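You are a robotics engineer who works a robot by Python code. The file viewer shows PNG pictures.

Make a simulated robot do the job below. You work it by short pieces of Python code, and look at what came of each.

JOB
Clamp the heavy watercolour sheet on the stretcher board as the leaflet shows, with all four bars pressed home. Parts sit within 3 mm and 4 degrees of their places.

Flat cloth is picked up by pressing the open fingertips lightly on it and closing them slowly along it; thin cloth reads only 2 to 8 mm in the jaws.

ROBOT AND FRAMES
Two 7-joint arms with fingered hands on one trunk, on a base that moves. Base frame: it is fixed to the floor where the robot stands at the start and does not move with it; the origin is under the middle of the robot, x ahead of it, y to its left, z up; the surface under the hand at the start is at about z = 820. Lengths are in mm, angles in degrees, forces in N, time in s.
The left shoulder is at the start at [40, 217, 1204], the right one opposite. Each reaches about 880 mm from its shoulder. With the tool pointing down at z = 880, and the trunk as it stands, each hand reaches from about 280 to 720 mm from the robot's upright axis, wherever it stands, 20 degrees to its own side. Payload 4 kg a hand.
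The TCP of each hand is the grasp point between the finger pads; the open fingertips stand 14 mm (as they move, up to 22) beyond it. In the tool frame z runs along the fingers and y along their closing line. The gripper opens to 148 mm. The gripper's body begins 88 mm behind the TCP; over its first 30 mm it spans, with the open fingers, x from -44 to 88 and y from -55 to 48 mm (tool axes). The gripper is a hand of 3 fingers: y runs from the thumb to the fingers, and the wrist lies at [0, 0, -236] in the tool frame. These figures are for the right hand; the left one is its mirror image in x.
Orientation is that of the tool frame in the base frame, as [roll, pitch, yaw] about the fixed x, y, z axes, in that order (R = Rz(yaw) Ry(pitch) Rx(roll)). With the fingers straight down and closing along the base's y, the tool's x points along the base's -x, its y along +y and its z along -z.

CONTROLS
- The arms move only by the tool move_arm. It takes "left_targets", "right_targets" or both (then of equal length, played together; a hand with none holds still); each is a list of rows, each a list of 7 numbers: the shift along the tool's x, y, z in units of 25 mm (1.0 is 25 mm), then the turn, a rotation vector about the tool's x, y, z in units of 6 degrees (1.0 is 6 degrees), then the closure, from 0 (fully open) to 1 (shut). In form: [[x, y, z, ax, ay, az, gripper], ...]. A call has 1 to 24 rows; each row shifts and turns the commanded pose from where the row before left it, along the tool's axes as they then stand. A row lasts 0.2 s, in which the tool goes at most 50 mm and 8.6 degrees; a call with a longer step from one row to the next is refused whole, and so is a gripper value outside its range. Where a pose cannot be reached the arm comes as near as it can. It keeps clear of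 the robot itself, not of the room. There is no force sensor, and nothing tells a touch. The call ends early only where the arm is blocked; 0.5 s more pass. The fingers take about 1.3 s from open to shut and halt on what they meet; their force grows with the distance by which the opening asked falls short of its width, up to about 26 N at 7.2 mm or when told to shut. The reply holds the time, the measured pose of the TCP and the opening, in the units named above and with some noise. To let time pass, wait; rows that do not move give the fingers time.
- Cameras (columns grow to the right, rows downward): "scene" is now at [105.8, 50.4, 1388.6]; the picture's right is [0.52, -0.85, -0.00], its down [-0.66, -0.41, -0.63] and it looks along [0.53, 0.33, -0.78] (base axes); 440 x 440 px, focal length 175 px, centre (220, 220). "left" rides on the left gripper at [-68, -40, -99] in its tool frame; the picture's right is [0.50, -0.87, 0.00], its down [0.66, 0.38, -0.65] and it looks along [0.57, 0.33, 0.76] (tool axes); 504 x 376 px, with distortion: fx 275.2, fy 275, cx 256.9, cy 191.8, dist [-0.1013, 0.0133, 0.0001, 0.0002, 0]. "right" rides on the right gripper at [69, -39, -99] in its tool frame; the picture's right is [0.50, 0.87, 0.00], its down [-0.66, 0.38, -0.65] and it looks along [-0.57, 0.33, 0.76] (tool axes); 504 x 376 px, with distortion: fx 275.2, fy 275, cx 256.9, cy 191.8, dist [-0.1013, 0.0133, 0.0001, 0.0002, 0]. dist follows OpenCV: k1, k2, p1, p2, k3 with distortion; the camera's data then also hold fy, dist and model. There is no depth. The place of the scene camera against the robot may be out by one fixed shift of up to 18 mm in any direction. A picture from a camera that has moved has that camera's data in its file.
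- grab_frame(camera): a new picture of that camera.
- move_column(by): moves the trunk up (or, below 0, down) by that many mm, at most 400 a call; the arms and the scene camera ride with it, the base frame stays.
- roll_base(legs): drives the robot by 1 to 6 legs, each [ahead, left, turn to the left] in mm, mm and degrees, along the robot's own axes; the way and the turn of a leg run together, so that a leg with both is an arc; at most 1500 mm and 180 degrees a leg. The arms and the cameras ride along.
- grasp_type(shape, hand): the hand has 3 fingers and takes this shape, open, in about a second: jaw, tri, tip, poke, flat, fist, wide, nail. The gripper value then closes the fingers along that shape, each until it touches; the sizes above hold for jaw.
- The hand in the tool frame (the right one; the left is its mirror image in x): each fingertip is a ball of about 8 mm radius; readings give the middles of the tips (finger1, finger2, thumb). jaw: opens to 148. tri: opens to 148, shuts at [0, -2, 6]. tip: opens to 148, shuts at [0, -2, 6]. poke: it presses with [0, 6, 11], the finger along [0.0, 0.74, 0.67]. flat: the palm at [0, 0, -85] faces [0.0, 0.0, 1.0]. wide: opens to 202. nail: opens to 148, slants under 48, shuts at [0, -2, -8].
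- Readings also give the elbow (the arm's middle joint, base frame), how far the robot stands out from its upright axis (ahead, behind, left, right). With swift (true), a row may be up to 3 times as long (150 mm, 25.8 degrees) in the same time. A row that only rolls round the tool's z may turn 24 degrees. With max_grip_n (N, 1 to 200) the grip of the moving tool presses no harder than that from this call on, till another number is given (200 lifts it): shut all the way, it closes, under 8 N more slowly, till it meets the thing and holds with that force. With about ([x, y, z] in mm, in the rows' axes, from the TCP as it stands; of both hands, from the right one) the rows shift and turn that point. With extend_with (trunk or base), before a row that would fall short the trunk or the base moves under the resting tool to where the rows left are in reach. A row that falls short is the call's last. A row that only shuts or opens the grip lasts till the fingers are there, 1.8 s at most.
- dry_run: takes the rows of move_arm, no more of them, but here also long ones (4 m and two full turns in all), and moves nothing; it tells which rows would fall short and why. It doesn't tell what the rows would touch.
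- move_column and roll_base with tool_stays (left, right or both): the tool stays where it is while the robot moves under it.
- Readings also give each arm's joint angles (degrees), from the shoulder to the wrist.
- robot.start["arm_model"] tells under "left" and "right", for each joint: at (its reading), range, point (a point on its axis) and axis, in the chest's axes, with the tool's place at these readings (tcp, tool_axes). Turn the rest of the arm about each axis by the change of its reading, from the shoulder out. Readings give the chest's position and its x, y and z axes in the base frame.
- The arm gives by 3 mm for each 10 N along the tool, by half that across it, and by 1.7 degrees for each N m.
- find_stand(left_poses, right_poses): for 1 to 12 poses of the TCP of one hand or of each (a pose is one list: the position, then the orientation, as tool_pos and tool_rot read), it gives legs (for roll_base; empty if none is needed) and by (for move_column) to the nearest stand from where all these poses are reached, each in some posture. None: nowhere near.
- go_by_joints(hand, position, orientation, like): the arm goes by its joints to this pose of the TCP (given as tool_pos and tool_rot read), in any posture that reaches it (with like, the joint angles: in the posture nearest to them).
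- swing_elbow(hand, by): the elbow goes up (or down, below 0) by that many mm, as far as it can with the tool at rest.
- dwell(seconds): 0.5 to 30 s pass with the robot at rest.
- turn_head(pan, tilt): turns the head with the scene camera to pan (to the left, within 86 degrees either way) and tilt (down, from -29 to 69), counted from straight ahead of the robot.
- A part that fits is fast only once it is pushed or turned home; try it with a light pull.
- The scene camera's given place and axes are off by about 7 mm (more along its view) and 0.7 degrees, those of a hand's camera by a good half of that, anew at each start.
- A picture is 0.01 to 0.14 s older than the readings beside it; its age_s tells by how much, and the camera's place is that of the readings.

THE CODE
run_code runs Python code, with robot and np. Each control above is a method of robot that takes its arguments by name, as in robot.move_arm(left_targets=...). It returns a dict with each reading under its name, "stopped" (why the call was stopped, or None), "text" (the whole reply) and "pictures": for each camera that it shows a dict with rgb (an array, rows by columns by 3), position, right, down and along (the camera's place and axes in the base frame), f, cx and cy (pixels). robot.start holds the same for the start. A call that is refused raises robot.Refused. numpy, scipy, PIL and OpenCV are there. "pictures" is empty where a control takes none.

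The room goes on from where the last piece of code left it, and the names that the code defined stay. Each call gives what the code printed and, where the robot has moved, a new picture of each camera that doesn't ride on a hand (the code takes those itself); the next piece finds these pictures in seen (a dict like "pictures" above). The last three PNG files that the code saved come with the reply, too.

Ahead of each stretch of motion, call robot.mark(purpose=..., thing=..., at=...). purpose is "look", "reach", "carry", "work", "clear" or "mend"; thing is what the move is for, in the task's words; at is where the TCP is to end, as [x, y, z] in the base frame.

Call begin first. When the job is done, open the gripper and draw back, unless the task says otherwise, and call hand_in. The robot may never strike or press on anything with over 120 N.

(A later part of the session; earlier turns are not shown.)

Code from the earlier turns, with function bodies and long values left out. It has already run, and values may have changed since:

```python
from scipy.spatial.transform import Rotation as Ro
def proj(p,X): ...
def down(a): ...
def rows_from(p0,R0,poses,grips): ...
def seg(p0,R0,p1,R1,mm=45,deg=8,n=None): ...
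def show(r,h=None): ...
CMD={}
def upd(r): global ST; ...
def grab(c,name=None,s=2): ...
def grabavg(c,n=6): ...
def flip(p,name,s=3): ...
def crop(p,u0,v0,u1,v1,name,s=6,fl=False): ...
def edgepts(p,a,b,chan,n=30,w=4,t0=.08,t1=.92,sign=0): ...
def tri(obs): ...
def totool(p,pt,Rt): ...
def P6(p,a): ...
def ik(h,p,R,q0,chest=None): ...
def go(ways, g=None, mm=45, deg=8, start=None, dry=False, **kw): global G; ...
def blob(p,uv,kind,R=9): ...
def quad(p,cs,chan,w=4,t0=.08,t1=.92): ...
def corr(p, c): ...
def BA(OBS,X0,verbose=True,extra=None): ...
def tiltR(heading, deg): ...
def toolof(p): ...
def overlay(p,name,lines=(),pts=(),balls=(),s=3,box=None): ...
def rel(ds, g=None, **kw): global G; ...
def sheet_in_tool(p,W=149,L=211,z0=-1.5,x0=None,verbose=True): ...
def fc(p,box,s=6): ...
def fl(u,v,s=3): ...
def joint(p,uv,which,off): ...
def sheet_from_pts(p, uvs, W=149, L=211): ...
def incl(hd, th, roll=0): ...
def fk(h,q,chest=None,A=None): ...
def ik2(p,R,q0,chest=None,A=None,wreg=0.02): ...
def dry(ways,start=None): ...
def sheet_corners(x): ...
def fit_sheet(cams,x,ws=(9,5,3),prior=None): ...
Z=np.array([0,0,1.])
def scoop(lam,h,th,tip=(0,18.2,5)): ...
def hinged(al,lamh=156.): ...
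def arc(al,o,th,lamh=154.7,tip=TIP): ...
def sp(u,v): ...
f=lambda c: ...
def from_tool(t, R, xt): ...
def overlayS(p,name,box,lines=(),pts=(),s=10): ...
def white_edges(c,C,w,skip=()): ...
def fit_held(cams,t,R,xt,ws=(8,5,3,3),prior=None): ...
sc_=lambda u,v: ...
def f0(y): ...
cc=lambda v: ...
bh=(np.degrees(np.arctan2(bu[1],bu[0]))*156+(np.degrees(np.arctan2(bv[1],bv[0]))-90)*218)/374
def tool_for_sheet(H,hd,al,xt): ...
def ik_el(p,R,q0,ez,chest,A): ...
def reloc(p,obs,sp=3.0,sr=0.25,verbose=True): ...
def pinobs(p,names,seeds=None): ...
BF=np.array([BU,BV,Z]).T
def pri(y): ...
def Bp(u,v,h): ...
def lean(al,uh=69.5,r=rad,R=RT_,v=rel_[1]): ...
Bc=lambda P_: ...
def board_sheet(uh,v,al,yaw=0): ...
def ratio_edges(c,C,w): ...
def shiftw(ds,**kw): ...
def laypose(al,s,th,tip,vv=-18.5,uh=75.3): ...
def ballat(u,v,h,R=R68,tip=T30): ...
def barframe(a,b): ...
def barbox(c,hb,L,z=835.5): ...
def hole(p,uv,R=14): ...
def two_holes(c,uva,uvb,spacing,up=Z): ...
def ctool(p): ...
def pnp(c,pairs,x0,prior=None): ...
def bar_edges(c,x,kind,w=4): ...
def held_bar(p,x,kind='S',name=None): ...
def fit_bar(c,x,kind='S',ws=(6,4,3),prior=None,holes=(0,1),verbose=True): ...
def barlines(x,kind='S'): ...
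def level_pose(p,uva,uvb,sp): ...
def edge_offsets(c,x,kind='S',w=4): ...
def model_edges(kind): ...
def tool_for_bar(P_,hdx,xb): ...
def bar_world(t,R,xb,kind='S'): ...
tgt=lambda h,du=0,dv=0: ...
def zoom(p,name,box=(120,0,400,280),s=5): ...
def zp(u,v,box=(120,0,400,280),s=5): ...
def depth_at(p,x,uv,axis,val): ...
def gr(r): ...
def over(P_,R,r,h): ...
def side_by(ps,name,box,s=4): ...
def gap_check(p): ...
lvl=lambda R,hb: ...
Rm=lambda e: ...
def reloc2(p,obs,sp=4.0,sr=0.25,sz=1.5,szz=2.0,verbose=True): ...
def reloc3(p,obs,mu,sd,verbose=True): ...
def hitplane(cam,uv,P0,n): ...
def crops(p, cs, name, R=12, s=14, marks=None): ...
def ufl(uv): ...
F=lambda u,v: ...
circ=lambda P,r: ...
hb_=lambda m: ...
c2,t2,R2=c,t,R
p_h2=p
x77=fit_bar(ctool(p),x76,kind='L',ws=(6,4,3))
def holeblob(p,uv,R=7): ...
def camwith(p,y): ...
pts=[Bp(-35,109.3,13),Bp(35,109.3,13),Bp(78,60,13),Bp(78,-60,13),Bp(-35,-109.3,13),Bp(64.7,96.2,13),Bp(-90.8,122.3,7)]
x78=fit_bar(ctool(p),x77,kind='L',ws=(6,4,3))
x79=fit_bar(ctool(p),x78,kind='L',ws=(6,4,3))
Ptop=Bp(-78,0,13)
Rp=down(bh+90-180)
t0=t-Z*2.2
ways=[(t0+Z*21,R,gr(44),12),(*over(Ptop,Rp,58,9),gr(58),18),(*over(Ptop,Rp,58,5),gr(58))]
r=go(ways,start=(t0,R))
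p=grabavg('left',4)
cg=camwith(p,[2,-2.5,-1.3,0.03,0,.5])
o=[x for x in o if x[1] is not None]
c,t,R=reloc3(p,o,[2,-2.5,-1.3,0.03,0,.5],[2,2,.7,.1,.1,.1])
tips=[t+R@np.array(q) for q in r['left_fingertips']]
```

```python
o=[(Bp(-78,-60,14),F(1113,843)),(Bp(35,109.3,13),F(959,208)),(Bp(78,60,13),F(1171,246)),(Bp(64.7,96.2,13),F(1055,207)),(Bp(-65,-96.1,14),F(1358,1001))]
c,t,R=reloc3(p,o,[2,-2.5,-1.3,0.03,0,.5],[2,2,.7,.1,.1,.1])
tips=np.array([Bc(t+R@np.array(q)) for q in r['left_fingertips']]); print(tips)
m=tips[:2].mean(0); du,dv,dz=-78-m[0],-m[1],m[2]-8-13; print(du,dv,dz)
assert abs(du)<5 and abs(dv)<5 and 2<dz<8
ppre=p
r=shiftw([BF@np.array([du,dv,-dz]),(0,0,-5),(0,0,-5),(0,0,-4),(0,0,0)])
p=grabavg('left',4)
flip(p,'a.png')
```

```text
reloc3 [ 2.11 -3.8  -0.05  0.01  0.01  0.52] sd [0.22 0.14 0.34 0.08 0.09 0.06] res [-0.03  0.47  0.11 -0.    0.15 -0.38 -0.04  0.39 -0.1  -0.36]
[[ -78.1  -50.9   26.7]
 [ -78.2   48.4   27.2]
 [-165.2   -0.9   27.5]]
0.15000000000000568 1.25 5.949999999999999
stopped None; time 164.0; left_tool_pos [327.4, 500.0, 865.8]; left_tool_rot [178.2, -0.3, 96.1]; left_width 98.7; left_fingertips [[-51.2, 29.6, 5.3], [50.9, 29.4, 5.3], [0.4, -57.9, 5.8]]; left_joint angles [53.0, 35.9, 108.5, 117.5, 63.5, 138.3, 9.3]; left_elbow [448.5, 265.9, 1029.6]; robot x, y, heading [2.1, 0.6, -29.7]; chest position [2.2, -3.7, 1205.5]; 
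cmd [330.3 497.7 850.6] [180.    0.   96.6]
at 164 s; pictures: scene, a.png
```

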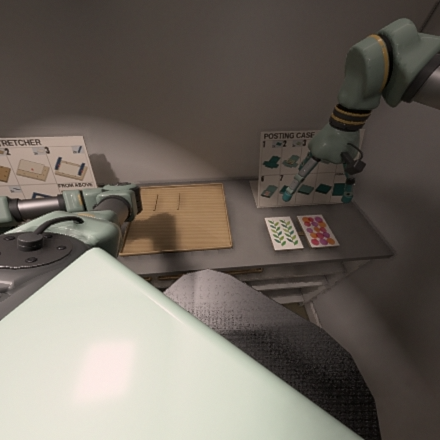

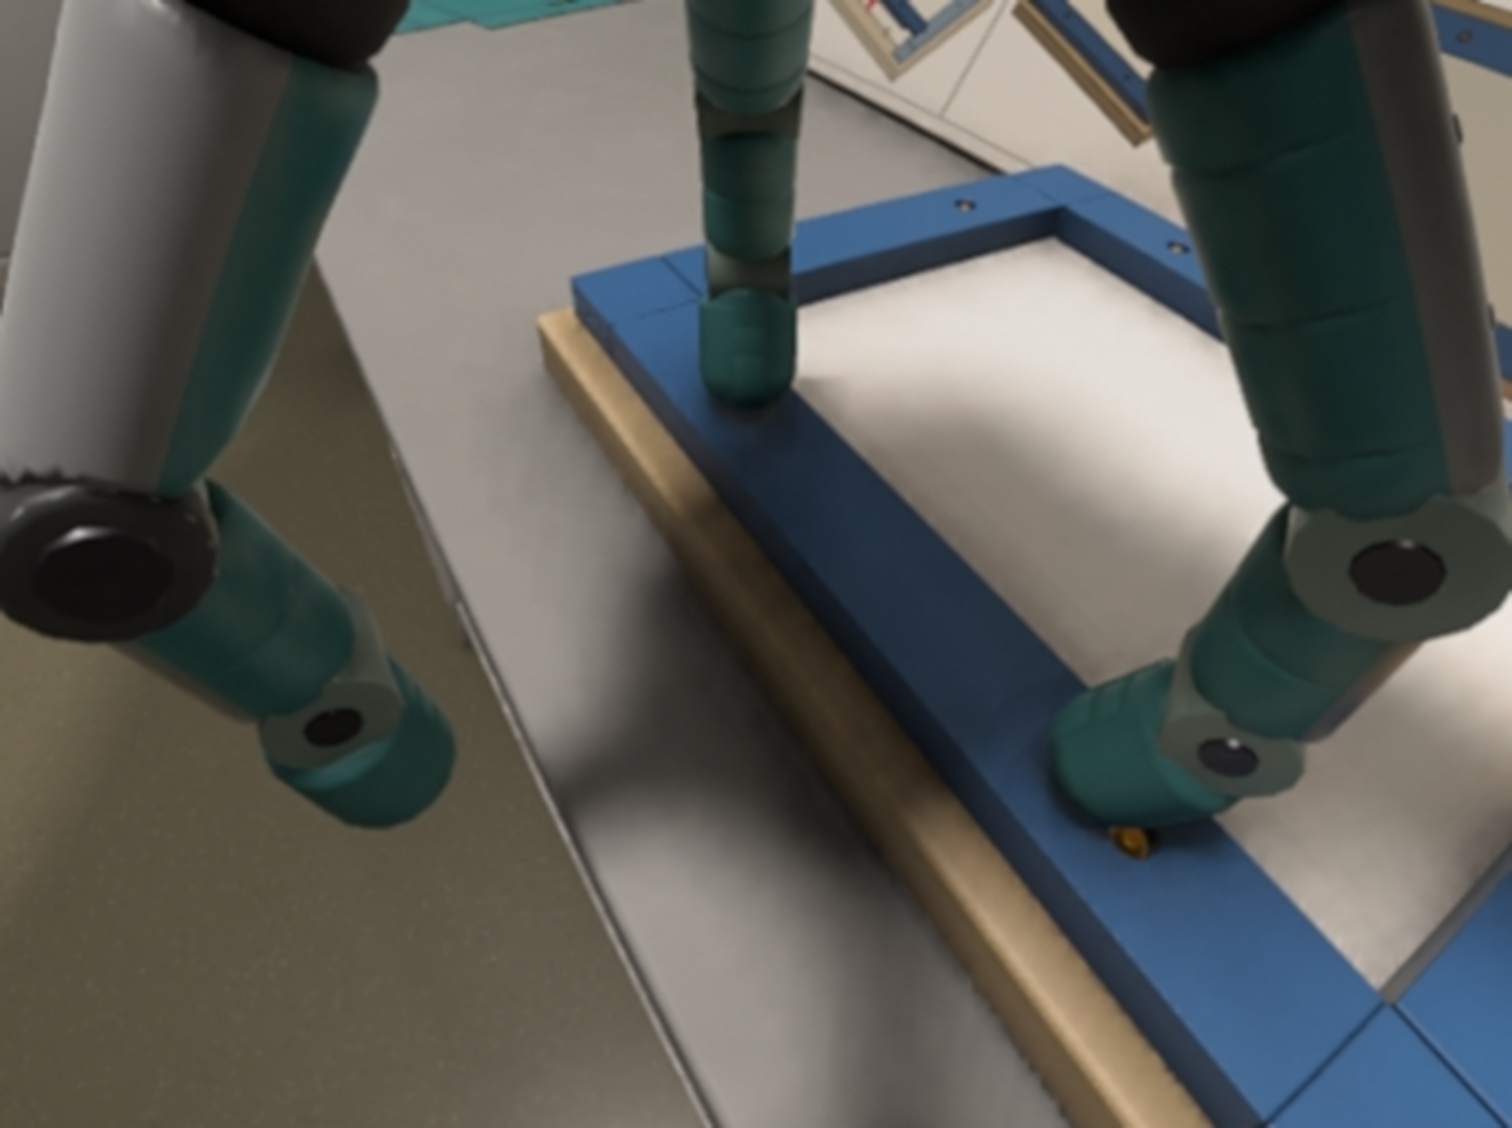

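```python
crops(ppre,[(660,267),(590,320),(1358,1001),(1113,843)],'c.png',R=14)
crops(p,[(663,258),(592,308),(1390,1002),(1132,840),(1010,174),(1060,207)],'d.png',R=14)
```

```text
at 164 s; pictures: c.png, d.png
```

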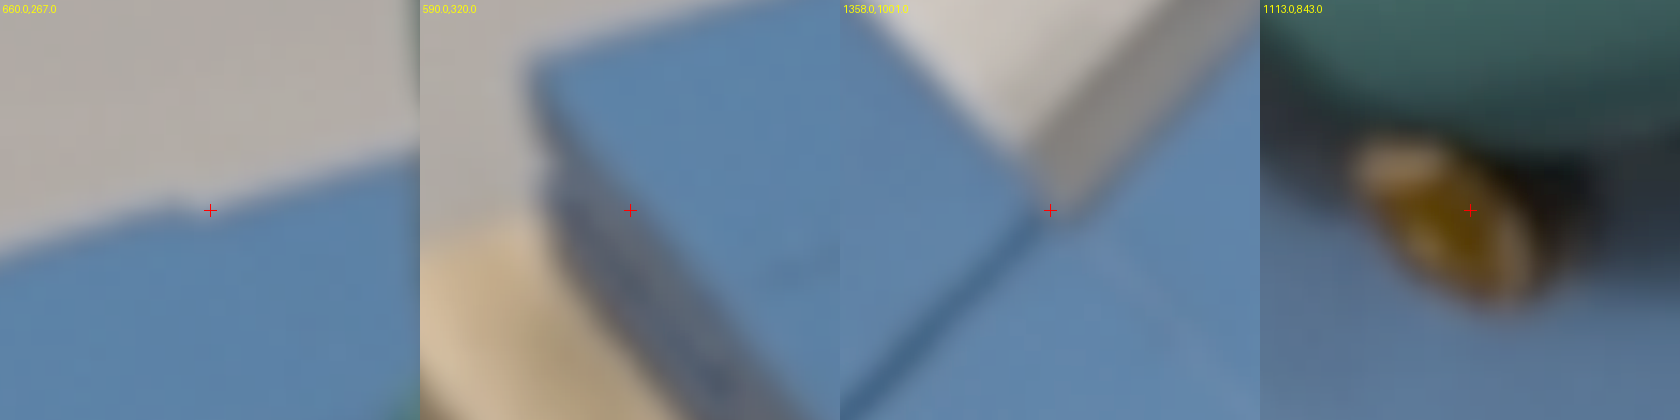

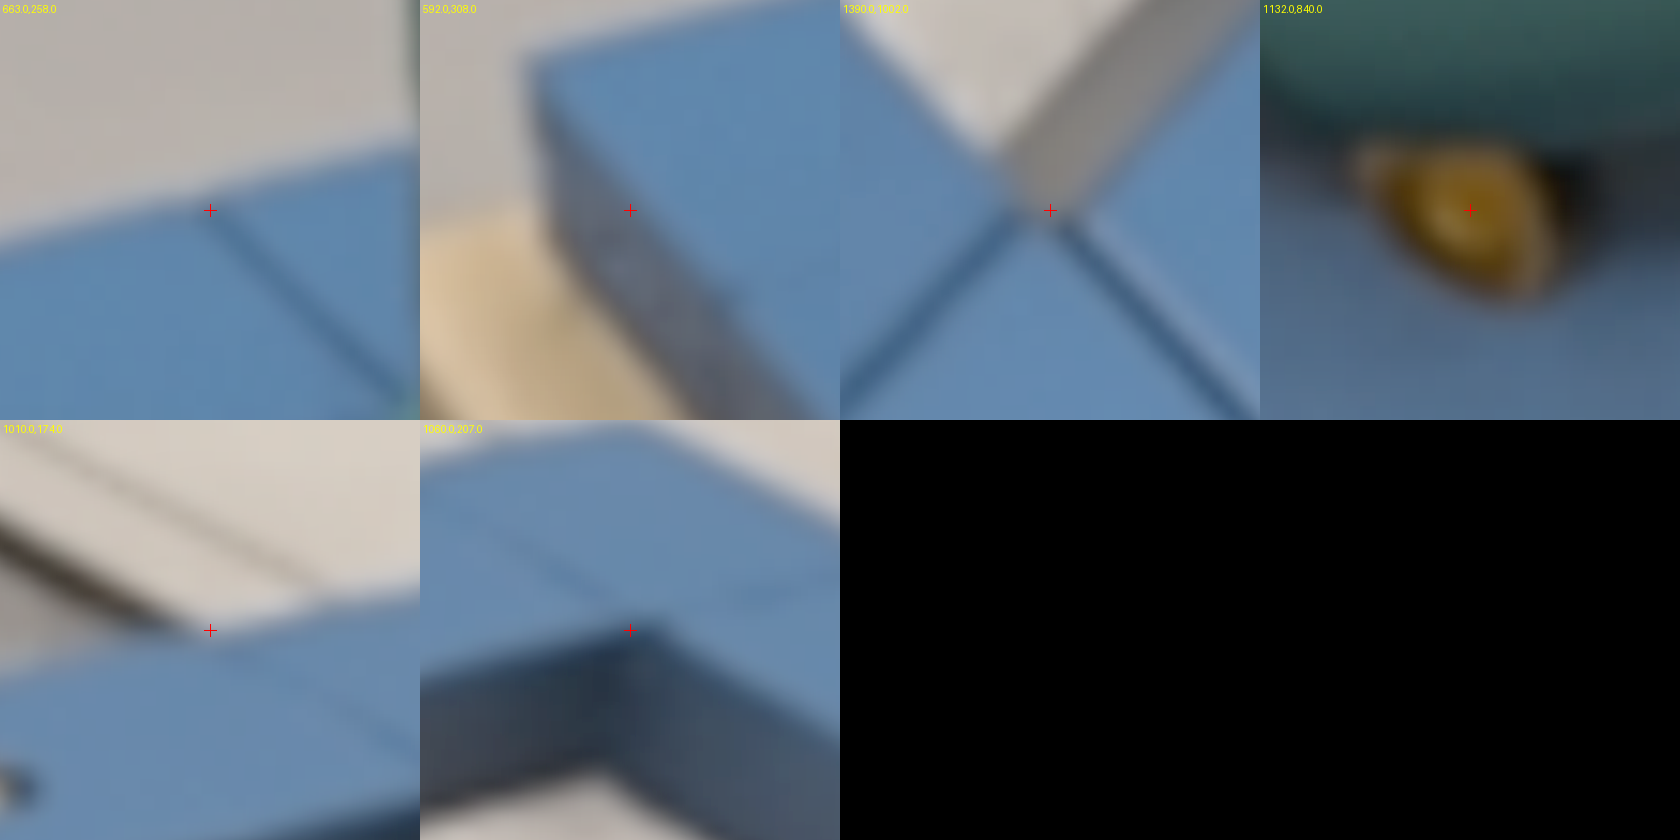

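```python
Pq=Bp(-78,0,13)-Rp@np.array([0,-7.5,3.5])
robot.mark(purpose='work',thing='second long bar',at=[float(v) for v in Pq])
s0=over(Ptop,Rp,58,-14)
ways=[(*over(Ptop,Rp,58,7),gr(58),12),(Pq+Z*17,Rp,gr(34),14),(Pq,Rp,gr(34),7)]
r=go(ways,start=s0)
p=grabavg('left',4); t,R=toolof(p)
x80=fit_bar(ctool(p),[0,-7.5,3.5,0,0,0],kind='L',ws=(6,4,3),prior=lvl(R,bh+90-180))
overlay(ctool(p),'b.png',lines=barlines(x80,'L'))
```

```text
stopped None; time 166.1; left_tool_pos [363.7, 505.7, 854.9]; left_tool_rot [179.9, -0.2, 96.0]; left_width 50.8; left_fingertips [[-27.8, 17.2, 6.0], [27.4, 17.3, 6.1], [-0.4, -34.3, 6.3]]; left_joint angles [50.9, 32.7, 104.4, 111.8, 64.2, 140.1, 17.9]; left_elbow [445.5, 250.4, 1017.9]; robot x, y, heading [2.2, 0.6, -29.7]; chest position [4.7, -0.2, 1206.0]; 
bar [-1.09 -7.53  3.53 -0.02 -0.1   0.05] n [53, 56, 7] hole res [[-0.08, 0.13], [-0.1, -0.23]] edge res 0.08
at 166 s; pictures: scene, b.png
```

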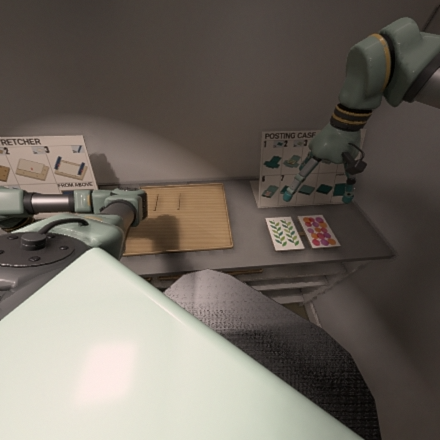

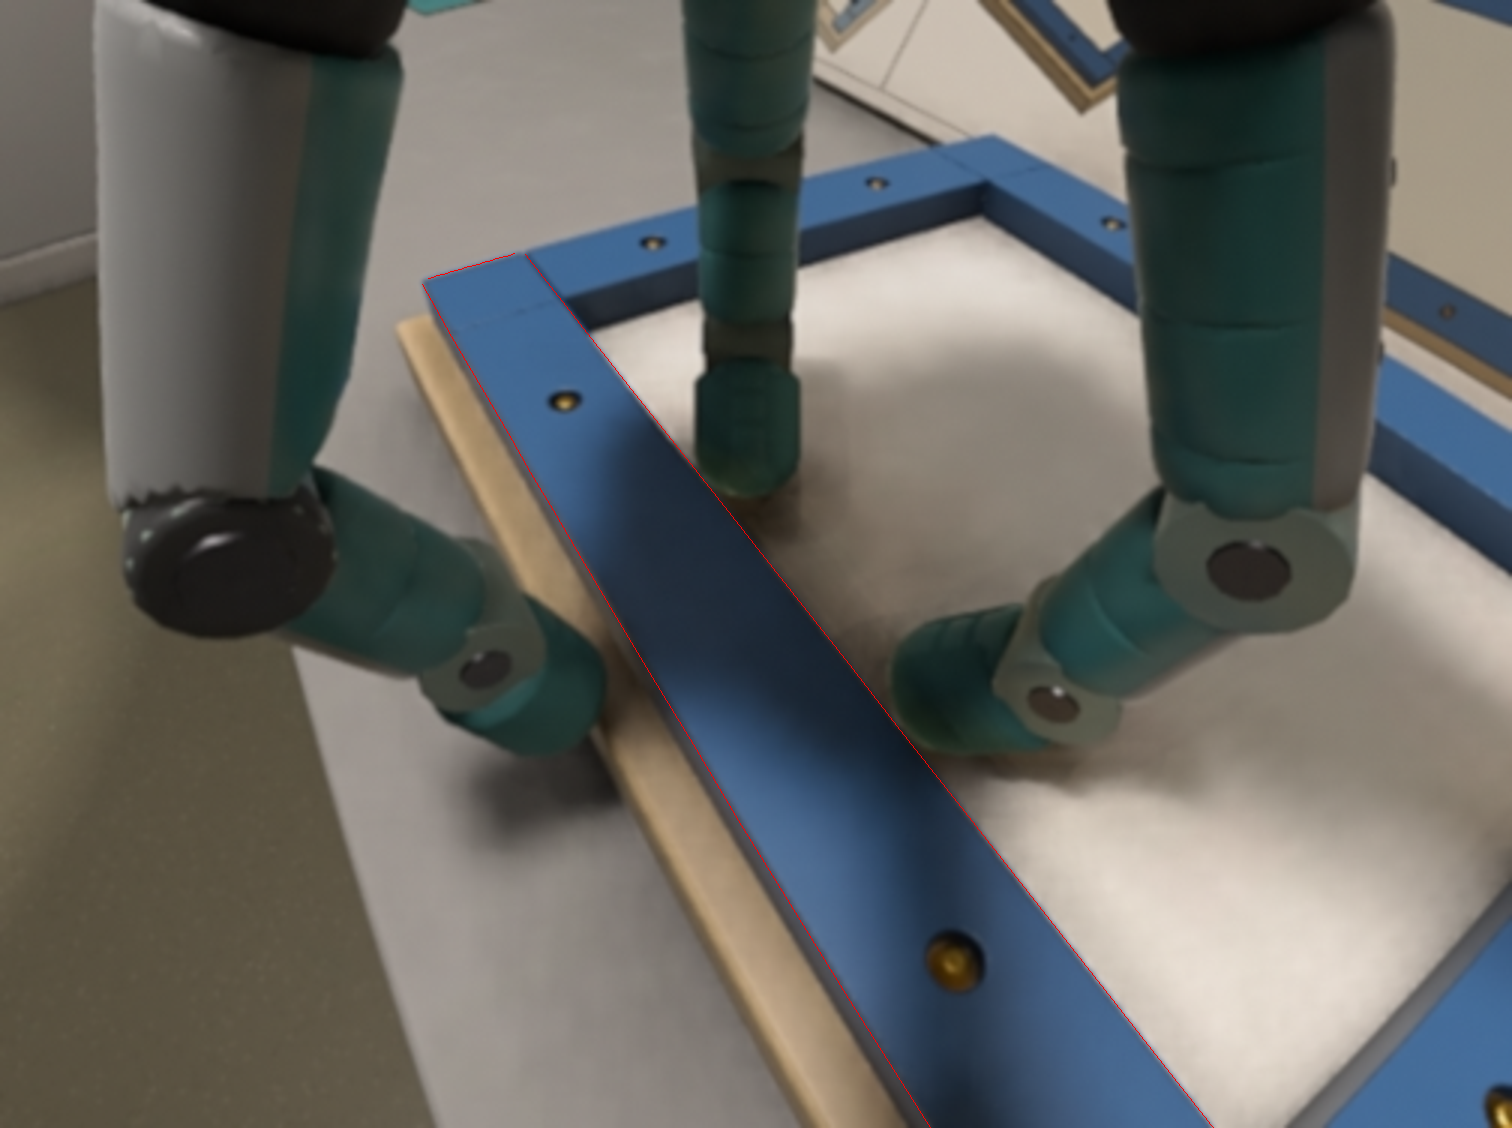

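```python
p_before=p
r=rel([(0,0,0,1.0),(0,0,0),(0,0,-1.2),(0,0,-1.3)],max_grip_n=2)
p=grabavg('left',4); t,R=toolof(p)
x81=fit_bar(ctool(p),x80,kind='L',ws=(6,4,3))
flip(p,'a.png')
crops(p_before,[(525,254),(565,401),(955,961),(440,320)],'c.png',R=14)
hc=[tuple(ufl(proj(ctool(p),x81[:3]+Ro.from_rotvec(x81[3:6],degrees=True).apply(m)))) for m in [(122,13,0),(60,0,0),(-60,0,0),(110,-13,5)]]
crops(p,hc,'d.png',R=14)
```

```text
stopped None; time 168.4; left_tool_pos [368.0, 506.0, 858.0]; left_tool_rot [179.8, -0.3, 95.9]; left_width 29.8; left_fingertips [[-20.5, 12.3, 5.7], [14.5, 8.8, 8.8], [-0.9, -30.6, 6.3]]; left_joint angles [51.2, 32.9, 104.0, 111.9, 64.0, 140.1, 17.8]; left_elbow [445.4, 252.1, 1020.1]; robot x, y, heading [2.2, 0.7, -29.7]; chest position [4.9, 0.3, 1206.0]; 
cmd [366.6 500.6 857.5] [180.    0.   96.6]
bar [-1.93 -9.33  5.31  1.57 -0.41 -0.02] n [41, 55, 7] hole res [[-0.16, 0.14], [-0.06, -0.1]] edge res 0.07
at 168 s; pictures: scene, a.png, c.png, d.png
```

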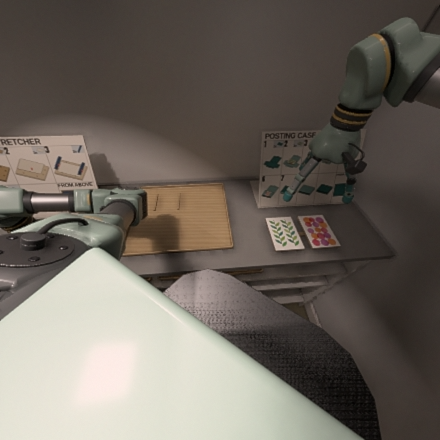

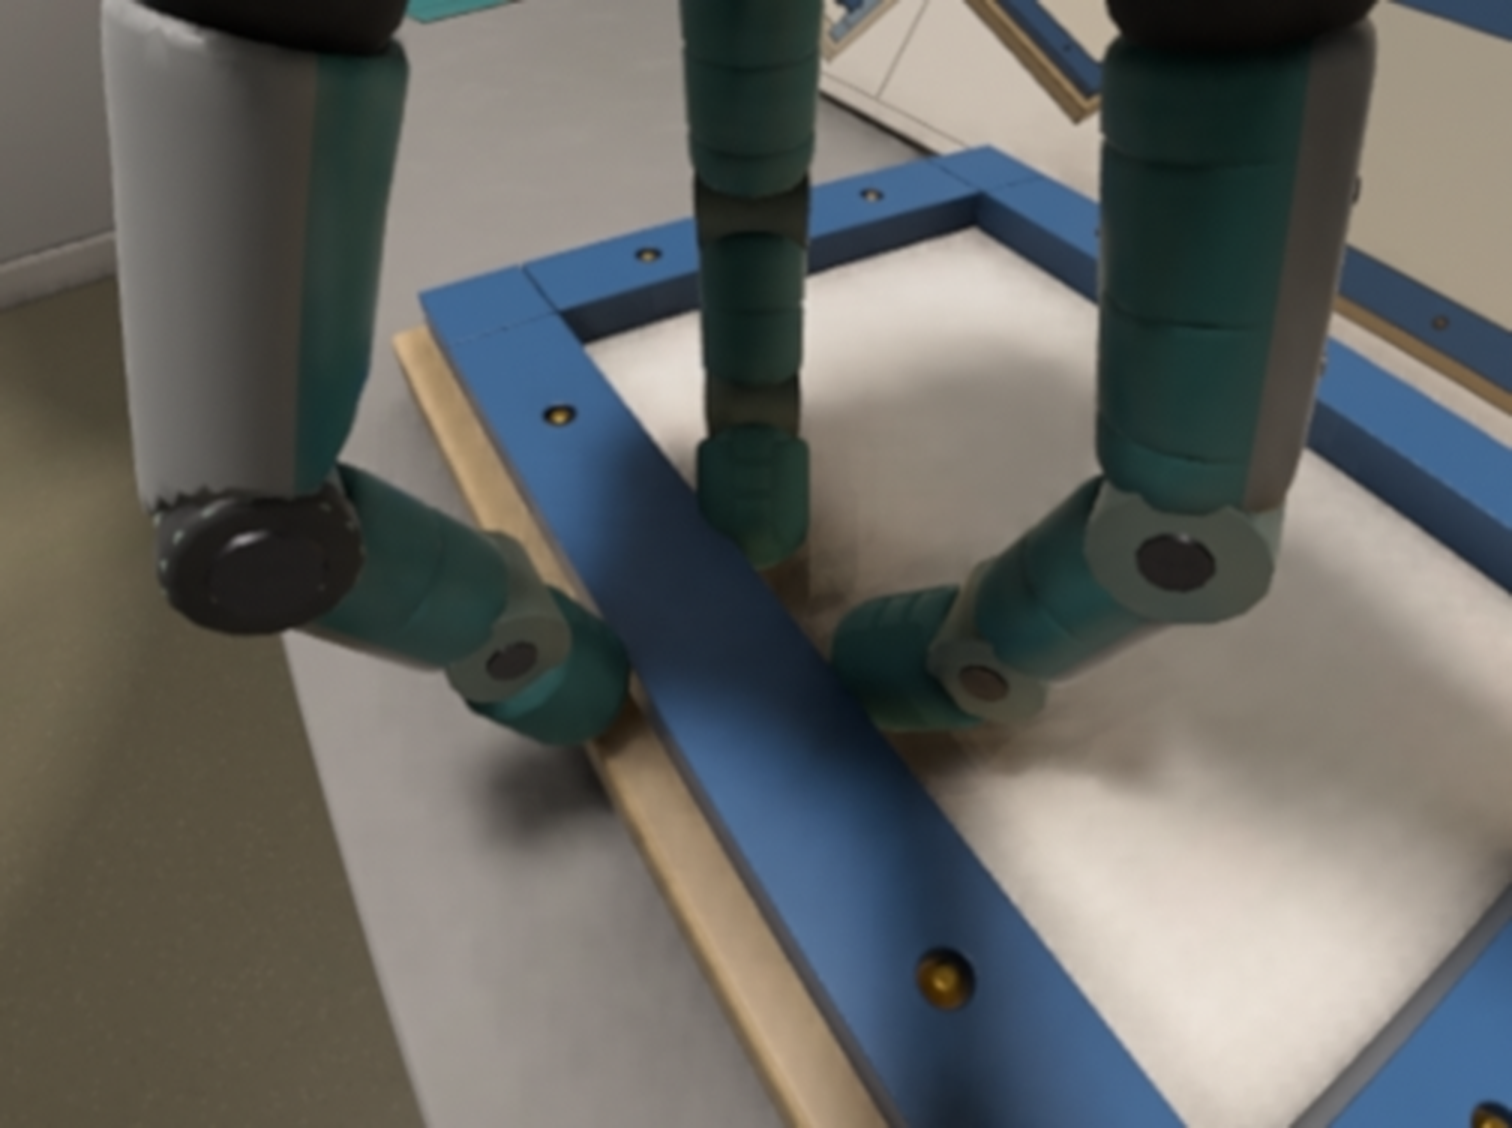

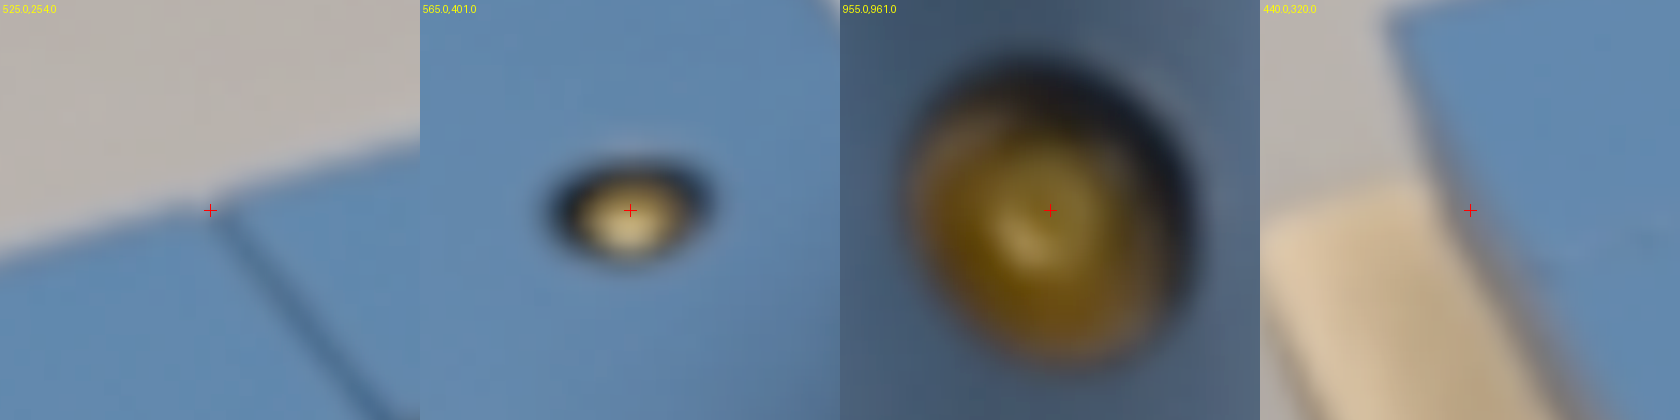

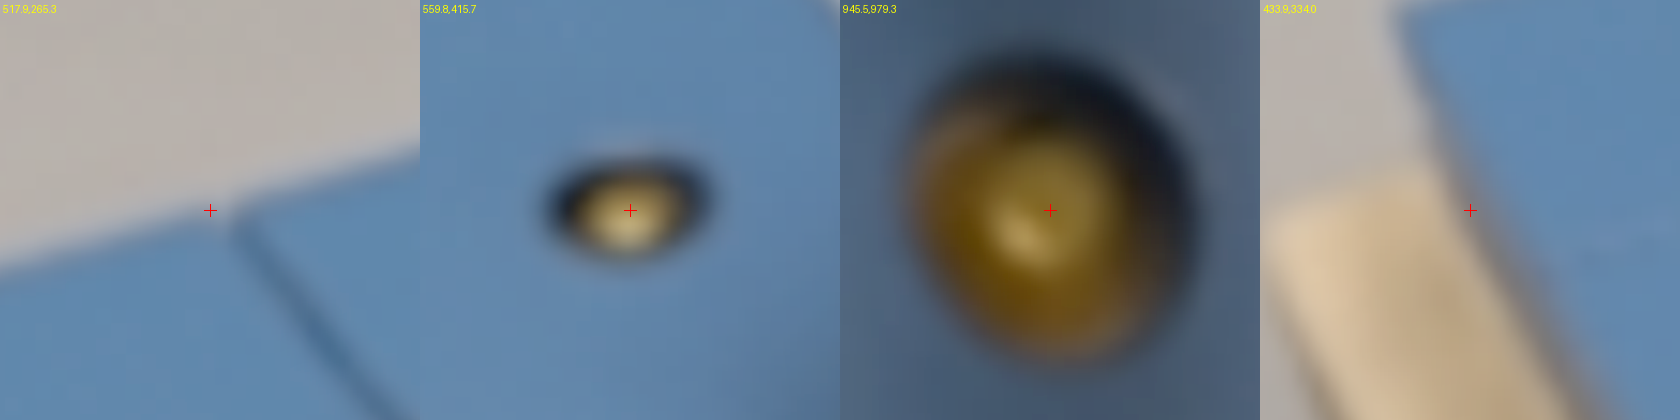

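```python
pc,Rc=CMD['left']
Pend=np.array([345,395,1010.])
robot.mark(purpose='clear',thing='stretcher board',at=[float(v) for v in Pend])
ways=[(pc+Z*30,Rc,gr(42),15),(pc+np.array([-6,-25,85]),Rc,gr(75)),(Pend,down(-95),0.0)]
go(ways,start=(pc,Rc),dry=True)
r=rel([(0,0,0,gr(36))],max_grip_n=200)
r=go(ways,start=(pc,Rc))
p=grabavg('left',6); flip(p,'a.png')
```

```text
7 every row is in reach
left fingertips at the last pose, as now bent (base frame): [[352.0, 378.0, 1004.0], [353.0, 412.0, 1002.0], [312.0, 402.0, 1004.0]]
stopped None; time 169.3; left_tool_pos [365.2, 506.8, 856.3]; left_tool_rot [-180.0, -0.1, 96.0]; left_width 56.7; left_fingertips [[-30.4, 17.6, 6.1], [32.1, 18.0, 6.2], [0.2, -36.4, 5.7]]; left_joint angles [51.2, 32.8, 104.2, 111.8, 63.9, 140.1, 17.8]; left_elbow [445.4, 252.1, 1020.1]; robot x, y, heading [2.1, 0.6, -29.7]; chest position [4.8, -0.0, 1206.0]; 
cmd [366.6 500.6 857.5] [180.    0.   96.6]
stopped None; time 171.4; left_tool_pos [345.2, 398.8, 1007.4]; left_tool_rot [179.8, -0.2, 84.7]; left_width 175.4; left_fingertips [[-90.7, 51.5, -7.2], [89.5, 52.3, -6.8], [-0.1, -102.5, -6.9]]; left_joint angles [84.9, 27.9, 79.6, 136.8, 38.4, 128.1, -6.2]; left_elbow [506.1, 186.2, 1185.0]; robot x, y, heading [2.2, 0.6, -29.7]; chest position [5.0, -0.5, 1206.0];
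at 172 s; pictures: scene, a.png
```

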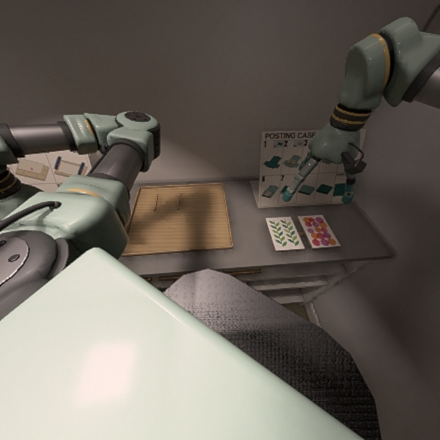

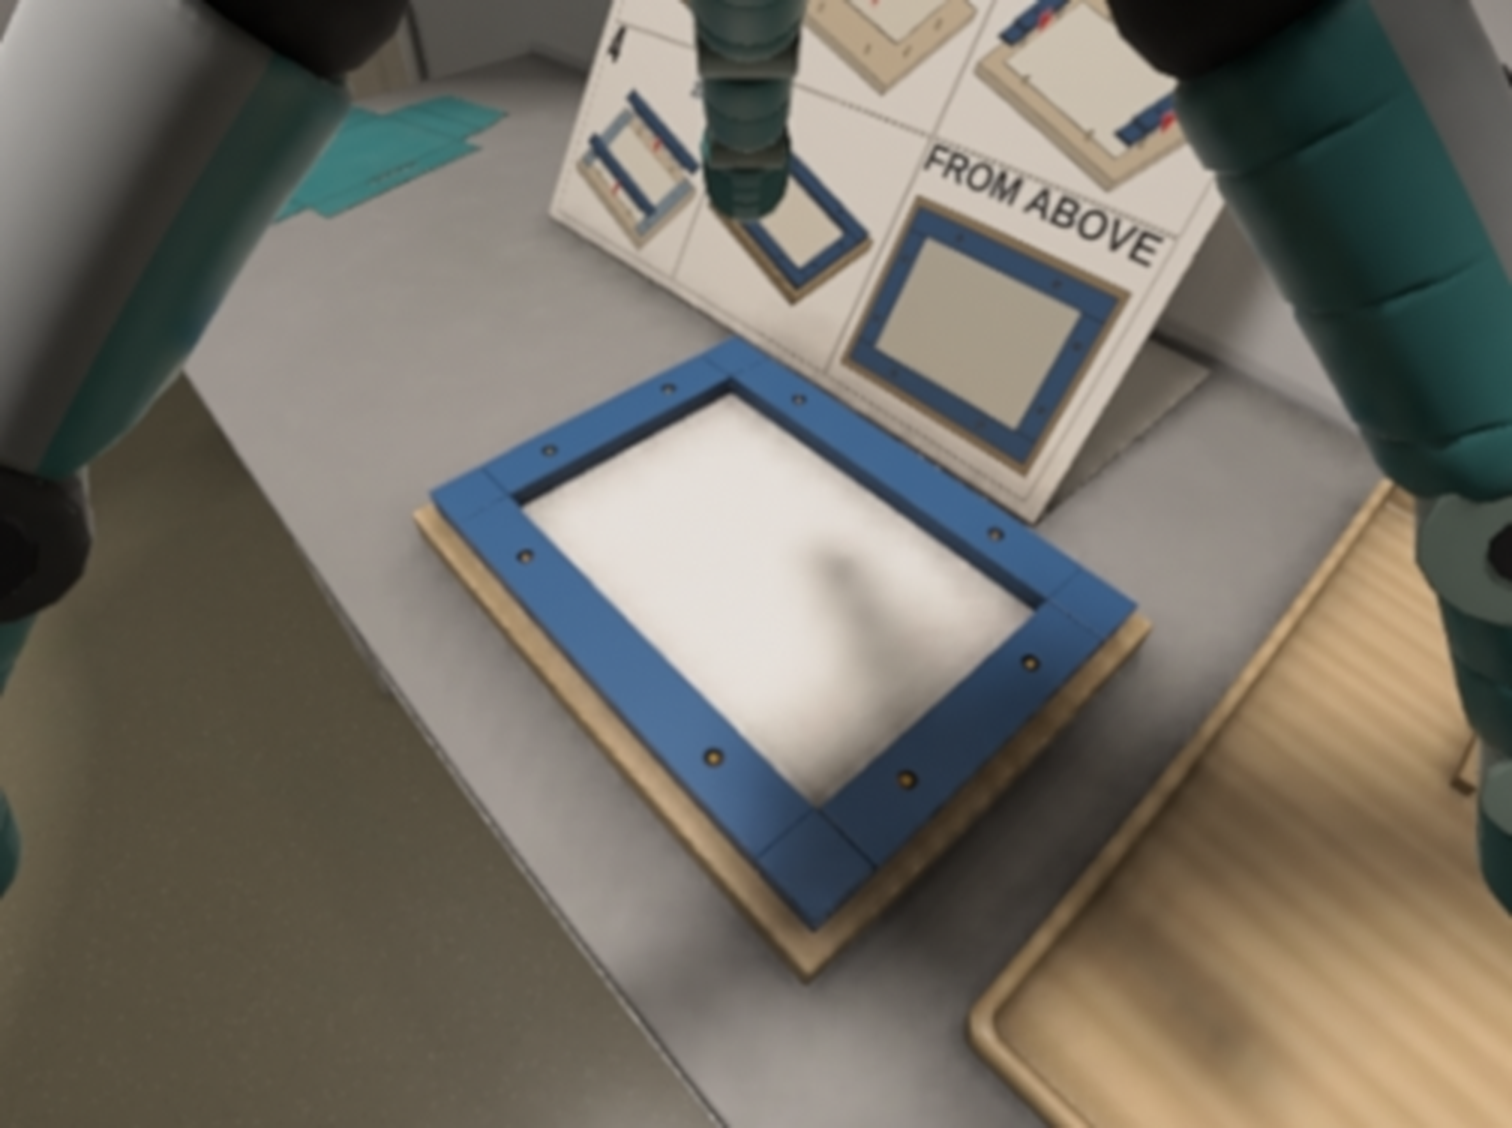

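```python
H8=[(Bp(-35,109.3,13),(549,451)),(Bp(35,109.3,13),(668,389)),(Bp(78,60,13),(799,400)),(Bp(78,-60,13),(995,534)),(Bp(35,-109.3,13),(1030,663)),(Bp(-35,-109.3,13),(906,779)),(Bp(-78,-60,13),(713,757)),(Bp(-78,60,13),(525,556))]
o=[(q,holeblob(p,F(*uv),6)) for q,uv in H8]
c,t,R=reloc3(p,o,[2,-2.5,-1.3,0,0,.5],[4,4,2,.3,.3,.6])
print([Bc(hitplane(c,uv,Bp(0,0,13),Z))[:2] for q,uv in o])
for uv in [(414,513),(806,975),(1150,622)]: print('board corner',Bc(hitplane(c,fl(*uv),Bp(0,0,0),Z)))
for uv in [(431,495),(814,930),(1137,606),(735,337)]: print('frame corner',Bc(hitplane(c,fl(*uv),Bp(0,0,13),Z)))
overlay(c2,'b.png',lines=[[Bp(-74.2,105,0.6),Bp(-74.2,-105,.6)]])
ch=p_h2['rgb'].astype(float); ch=ch[...,2]/(ch[...,0]+1)
for v0,v1 in [(-80,-25),(50,85)]:
    e=edgepts(c2,proj(c2,Bp(-73.5,v0,.6)),proj(c2,Bp(-73.5,v1,.6)),ch*255,n=8,w=4)
    print('near sheet edge u',[float(Bc(hitplane(c2,q,Bp(0,0,.6),Z))[0]) for q in e])
```

```text
reloc3 [ 2.41 -2.99 -0.71  0.09 -0.04  0.67] sd [0.65 0.52 0.77 0.17 0.19 0.11] res [-0.08  0.05  0.08  0.06  0.06  0.05  0.08 -0.04 -0.02  0.   -0.14 -0.09
  0.11  0.08 -0.07 -0.07]
[array([-35.1, 109.3]), array([ 35. , 109.1]), array([78. , 59.9]), array([ 78.1, -60. ]), array([  35. , -109.3]), array([ -35. , -109.1]), array([-78. , -60.1]), array([-78. ,  60.2])]
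board corner [-99.  128.8   0. ]
board corner [-100.3 -129.3    0. ]
board corner [  99.7 -128.     0. ]
frame corner [-91.  119.8  13. ]
frame corner [ -92.4 -123.3   13. ]
frame corner [  90.3 -121.9   13. ]
frame corner [ 89.9 121.5  13. ]
near sheet edge u [-73.3, -73.2, -73.3, -73.5, -73.3, -73.3, -73.3, -73.3]
near sheet edge u [-73.7, -73.7, -75.4, -74.6, -74.5, -74.3, -74.3, -73.8]
at 172 s; pictures: b.png
```

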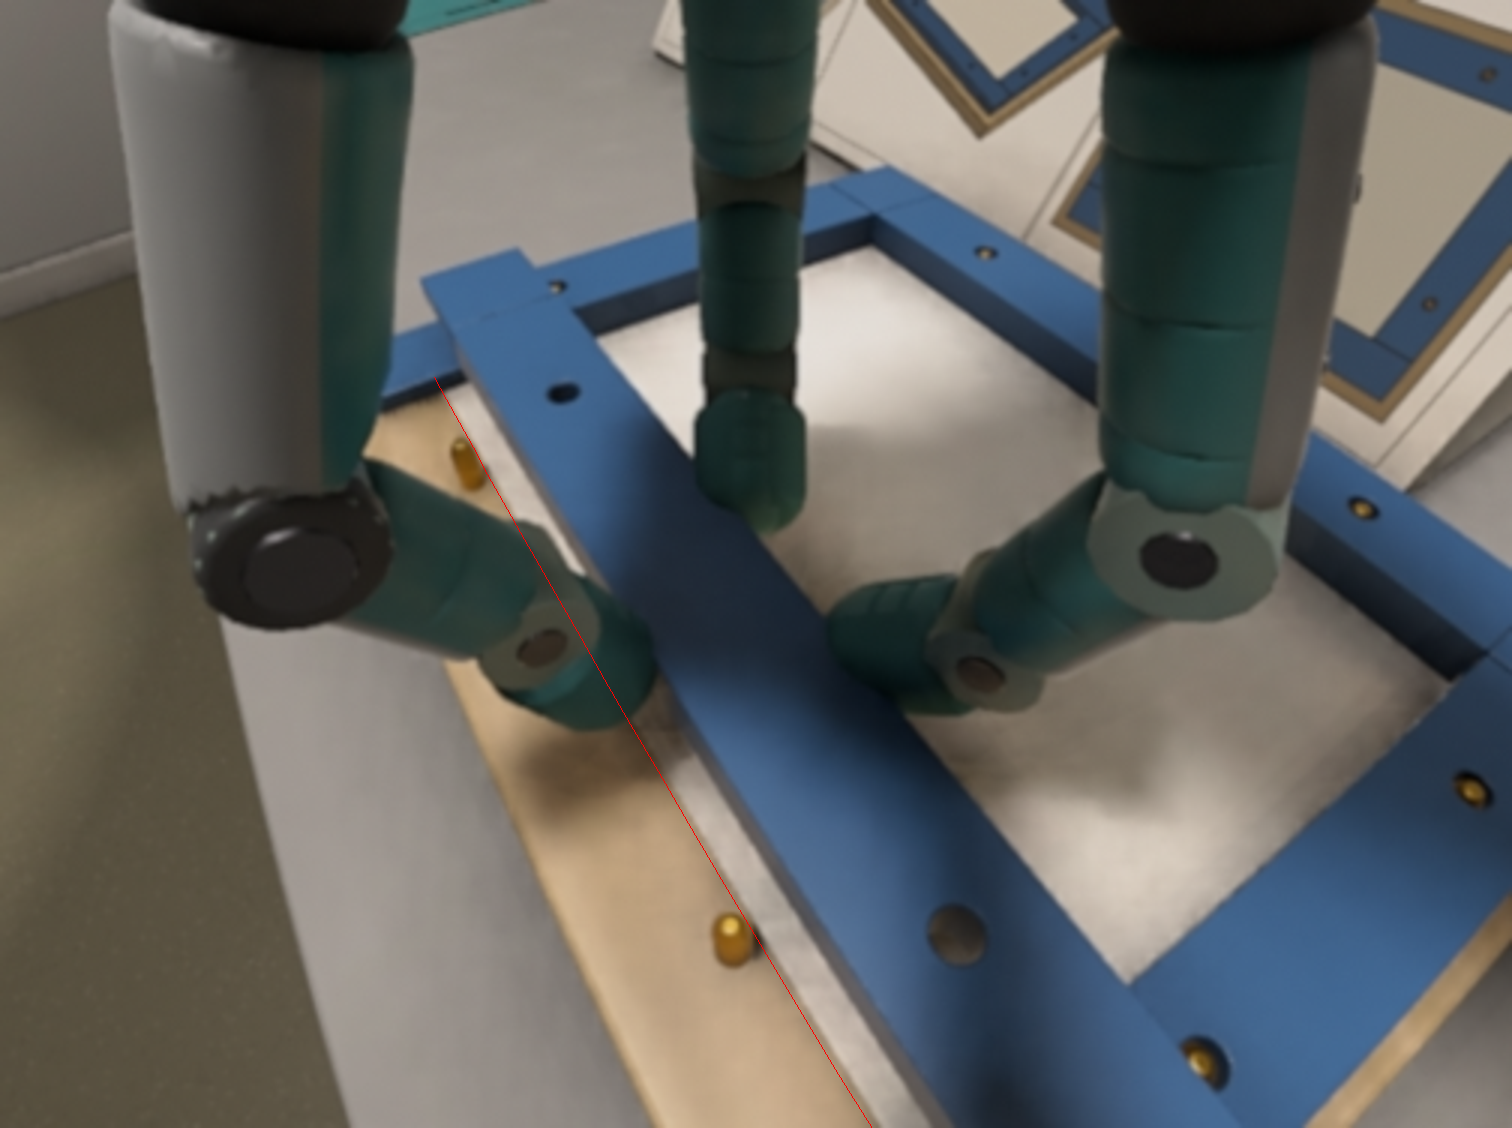

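Request:
hand_in()

```text
Handed in.
```

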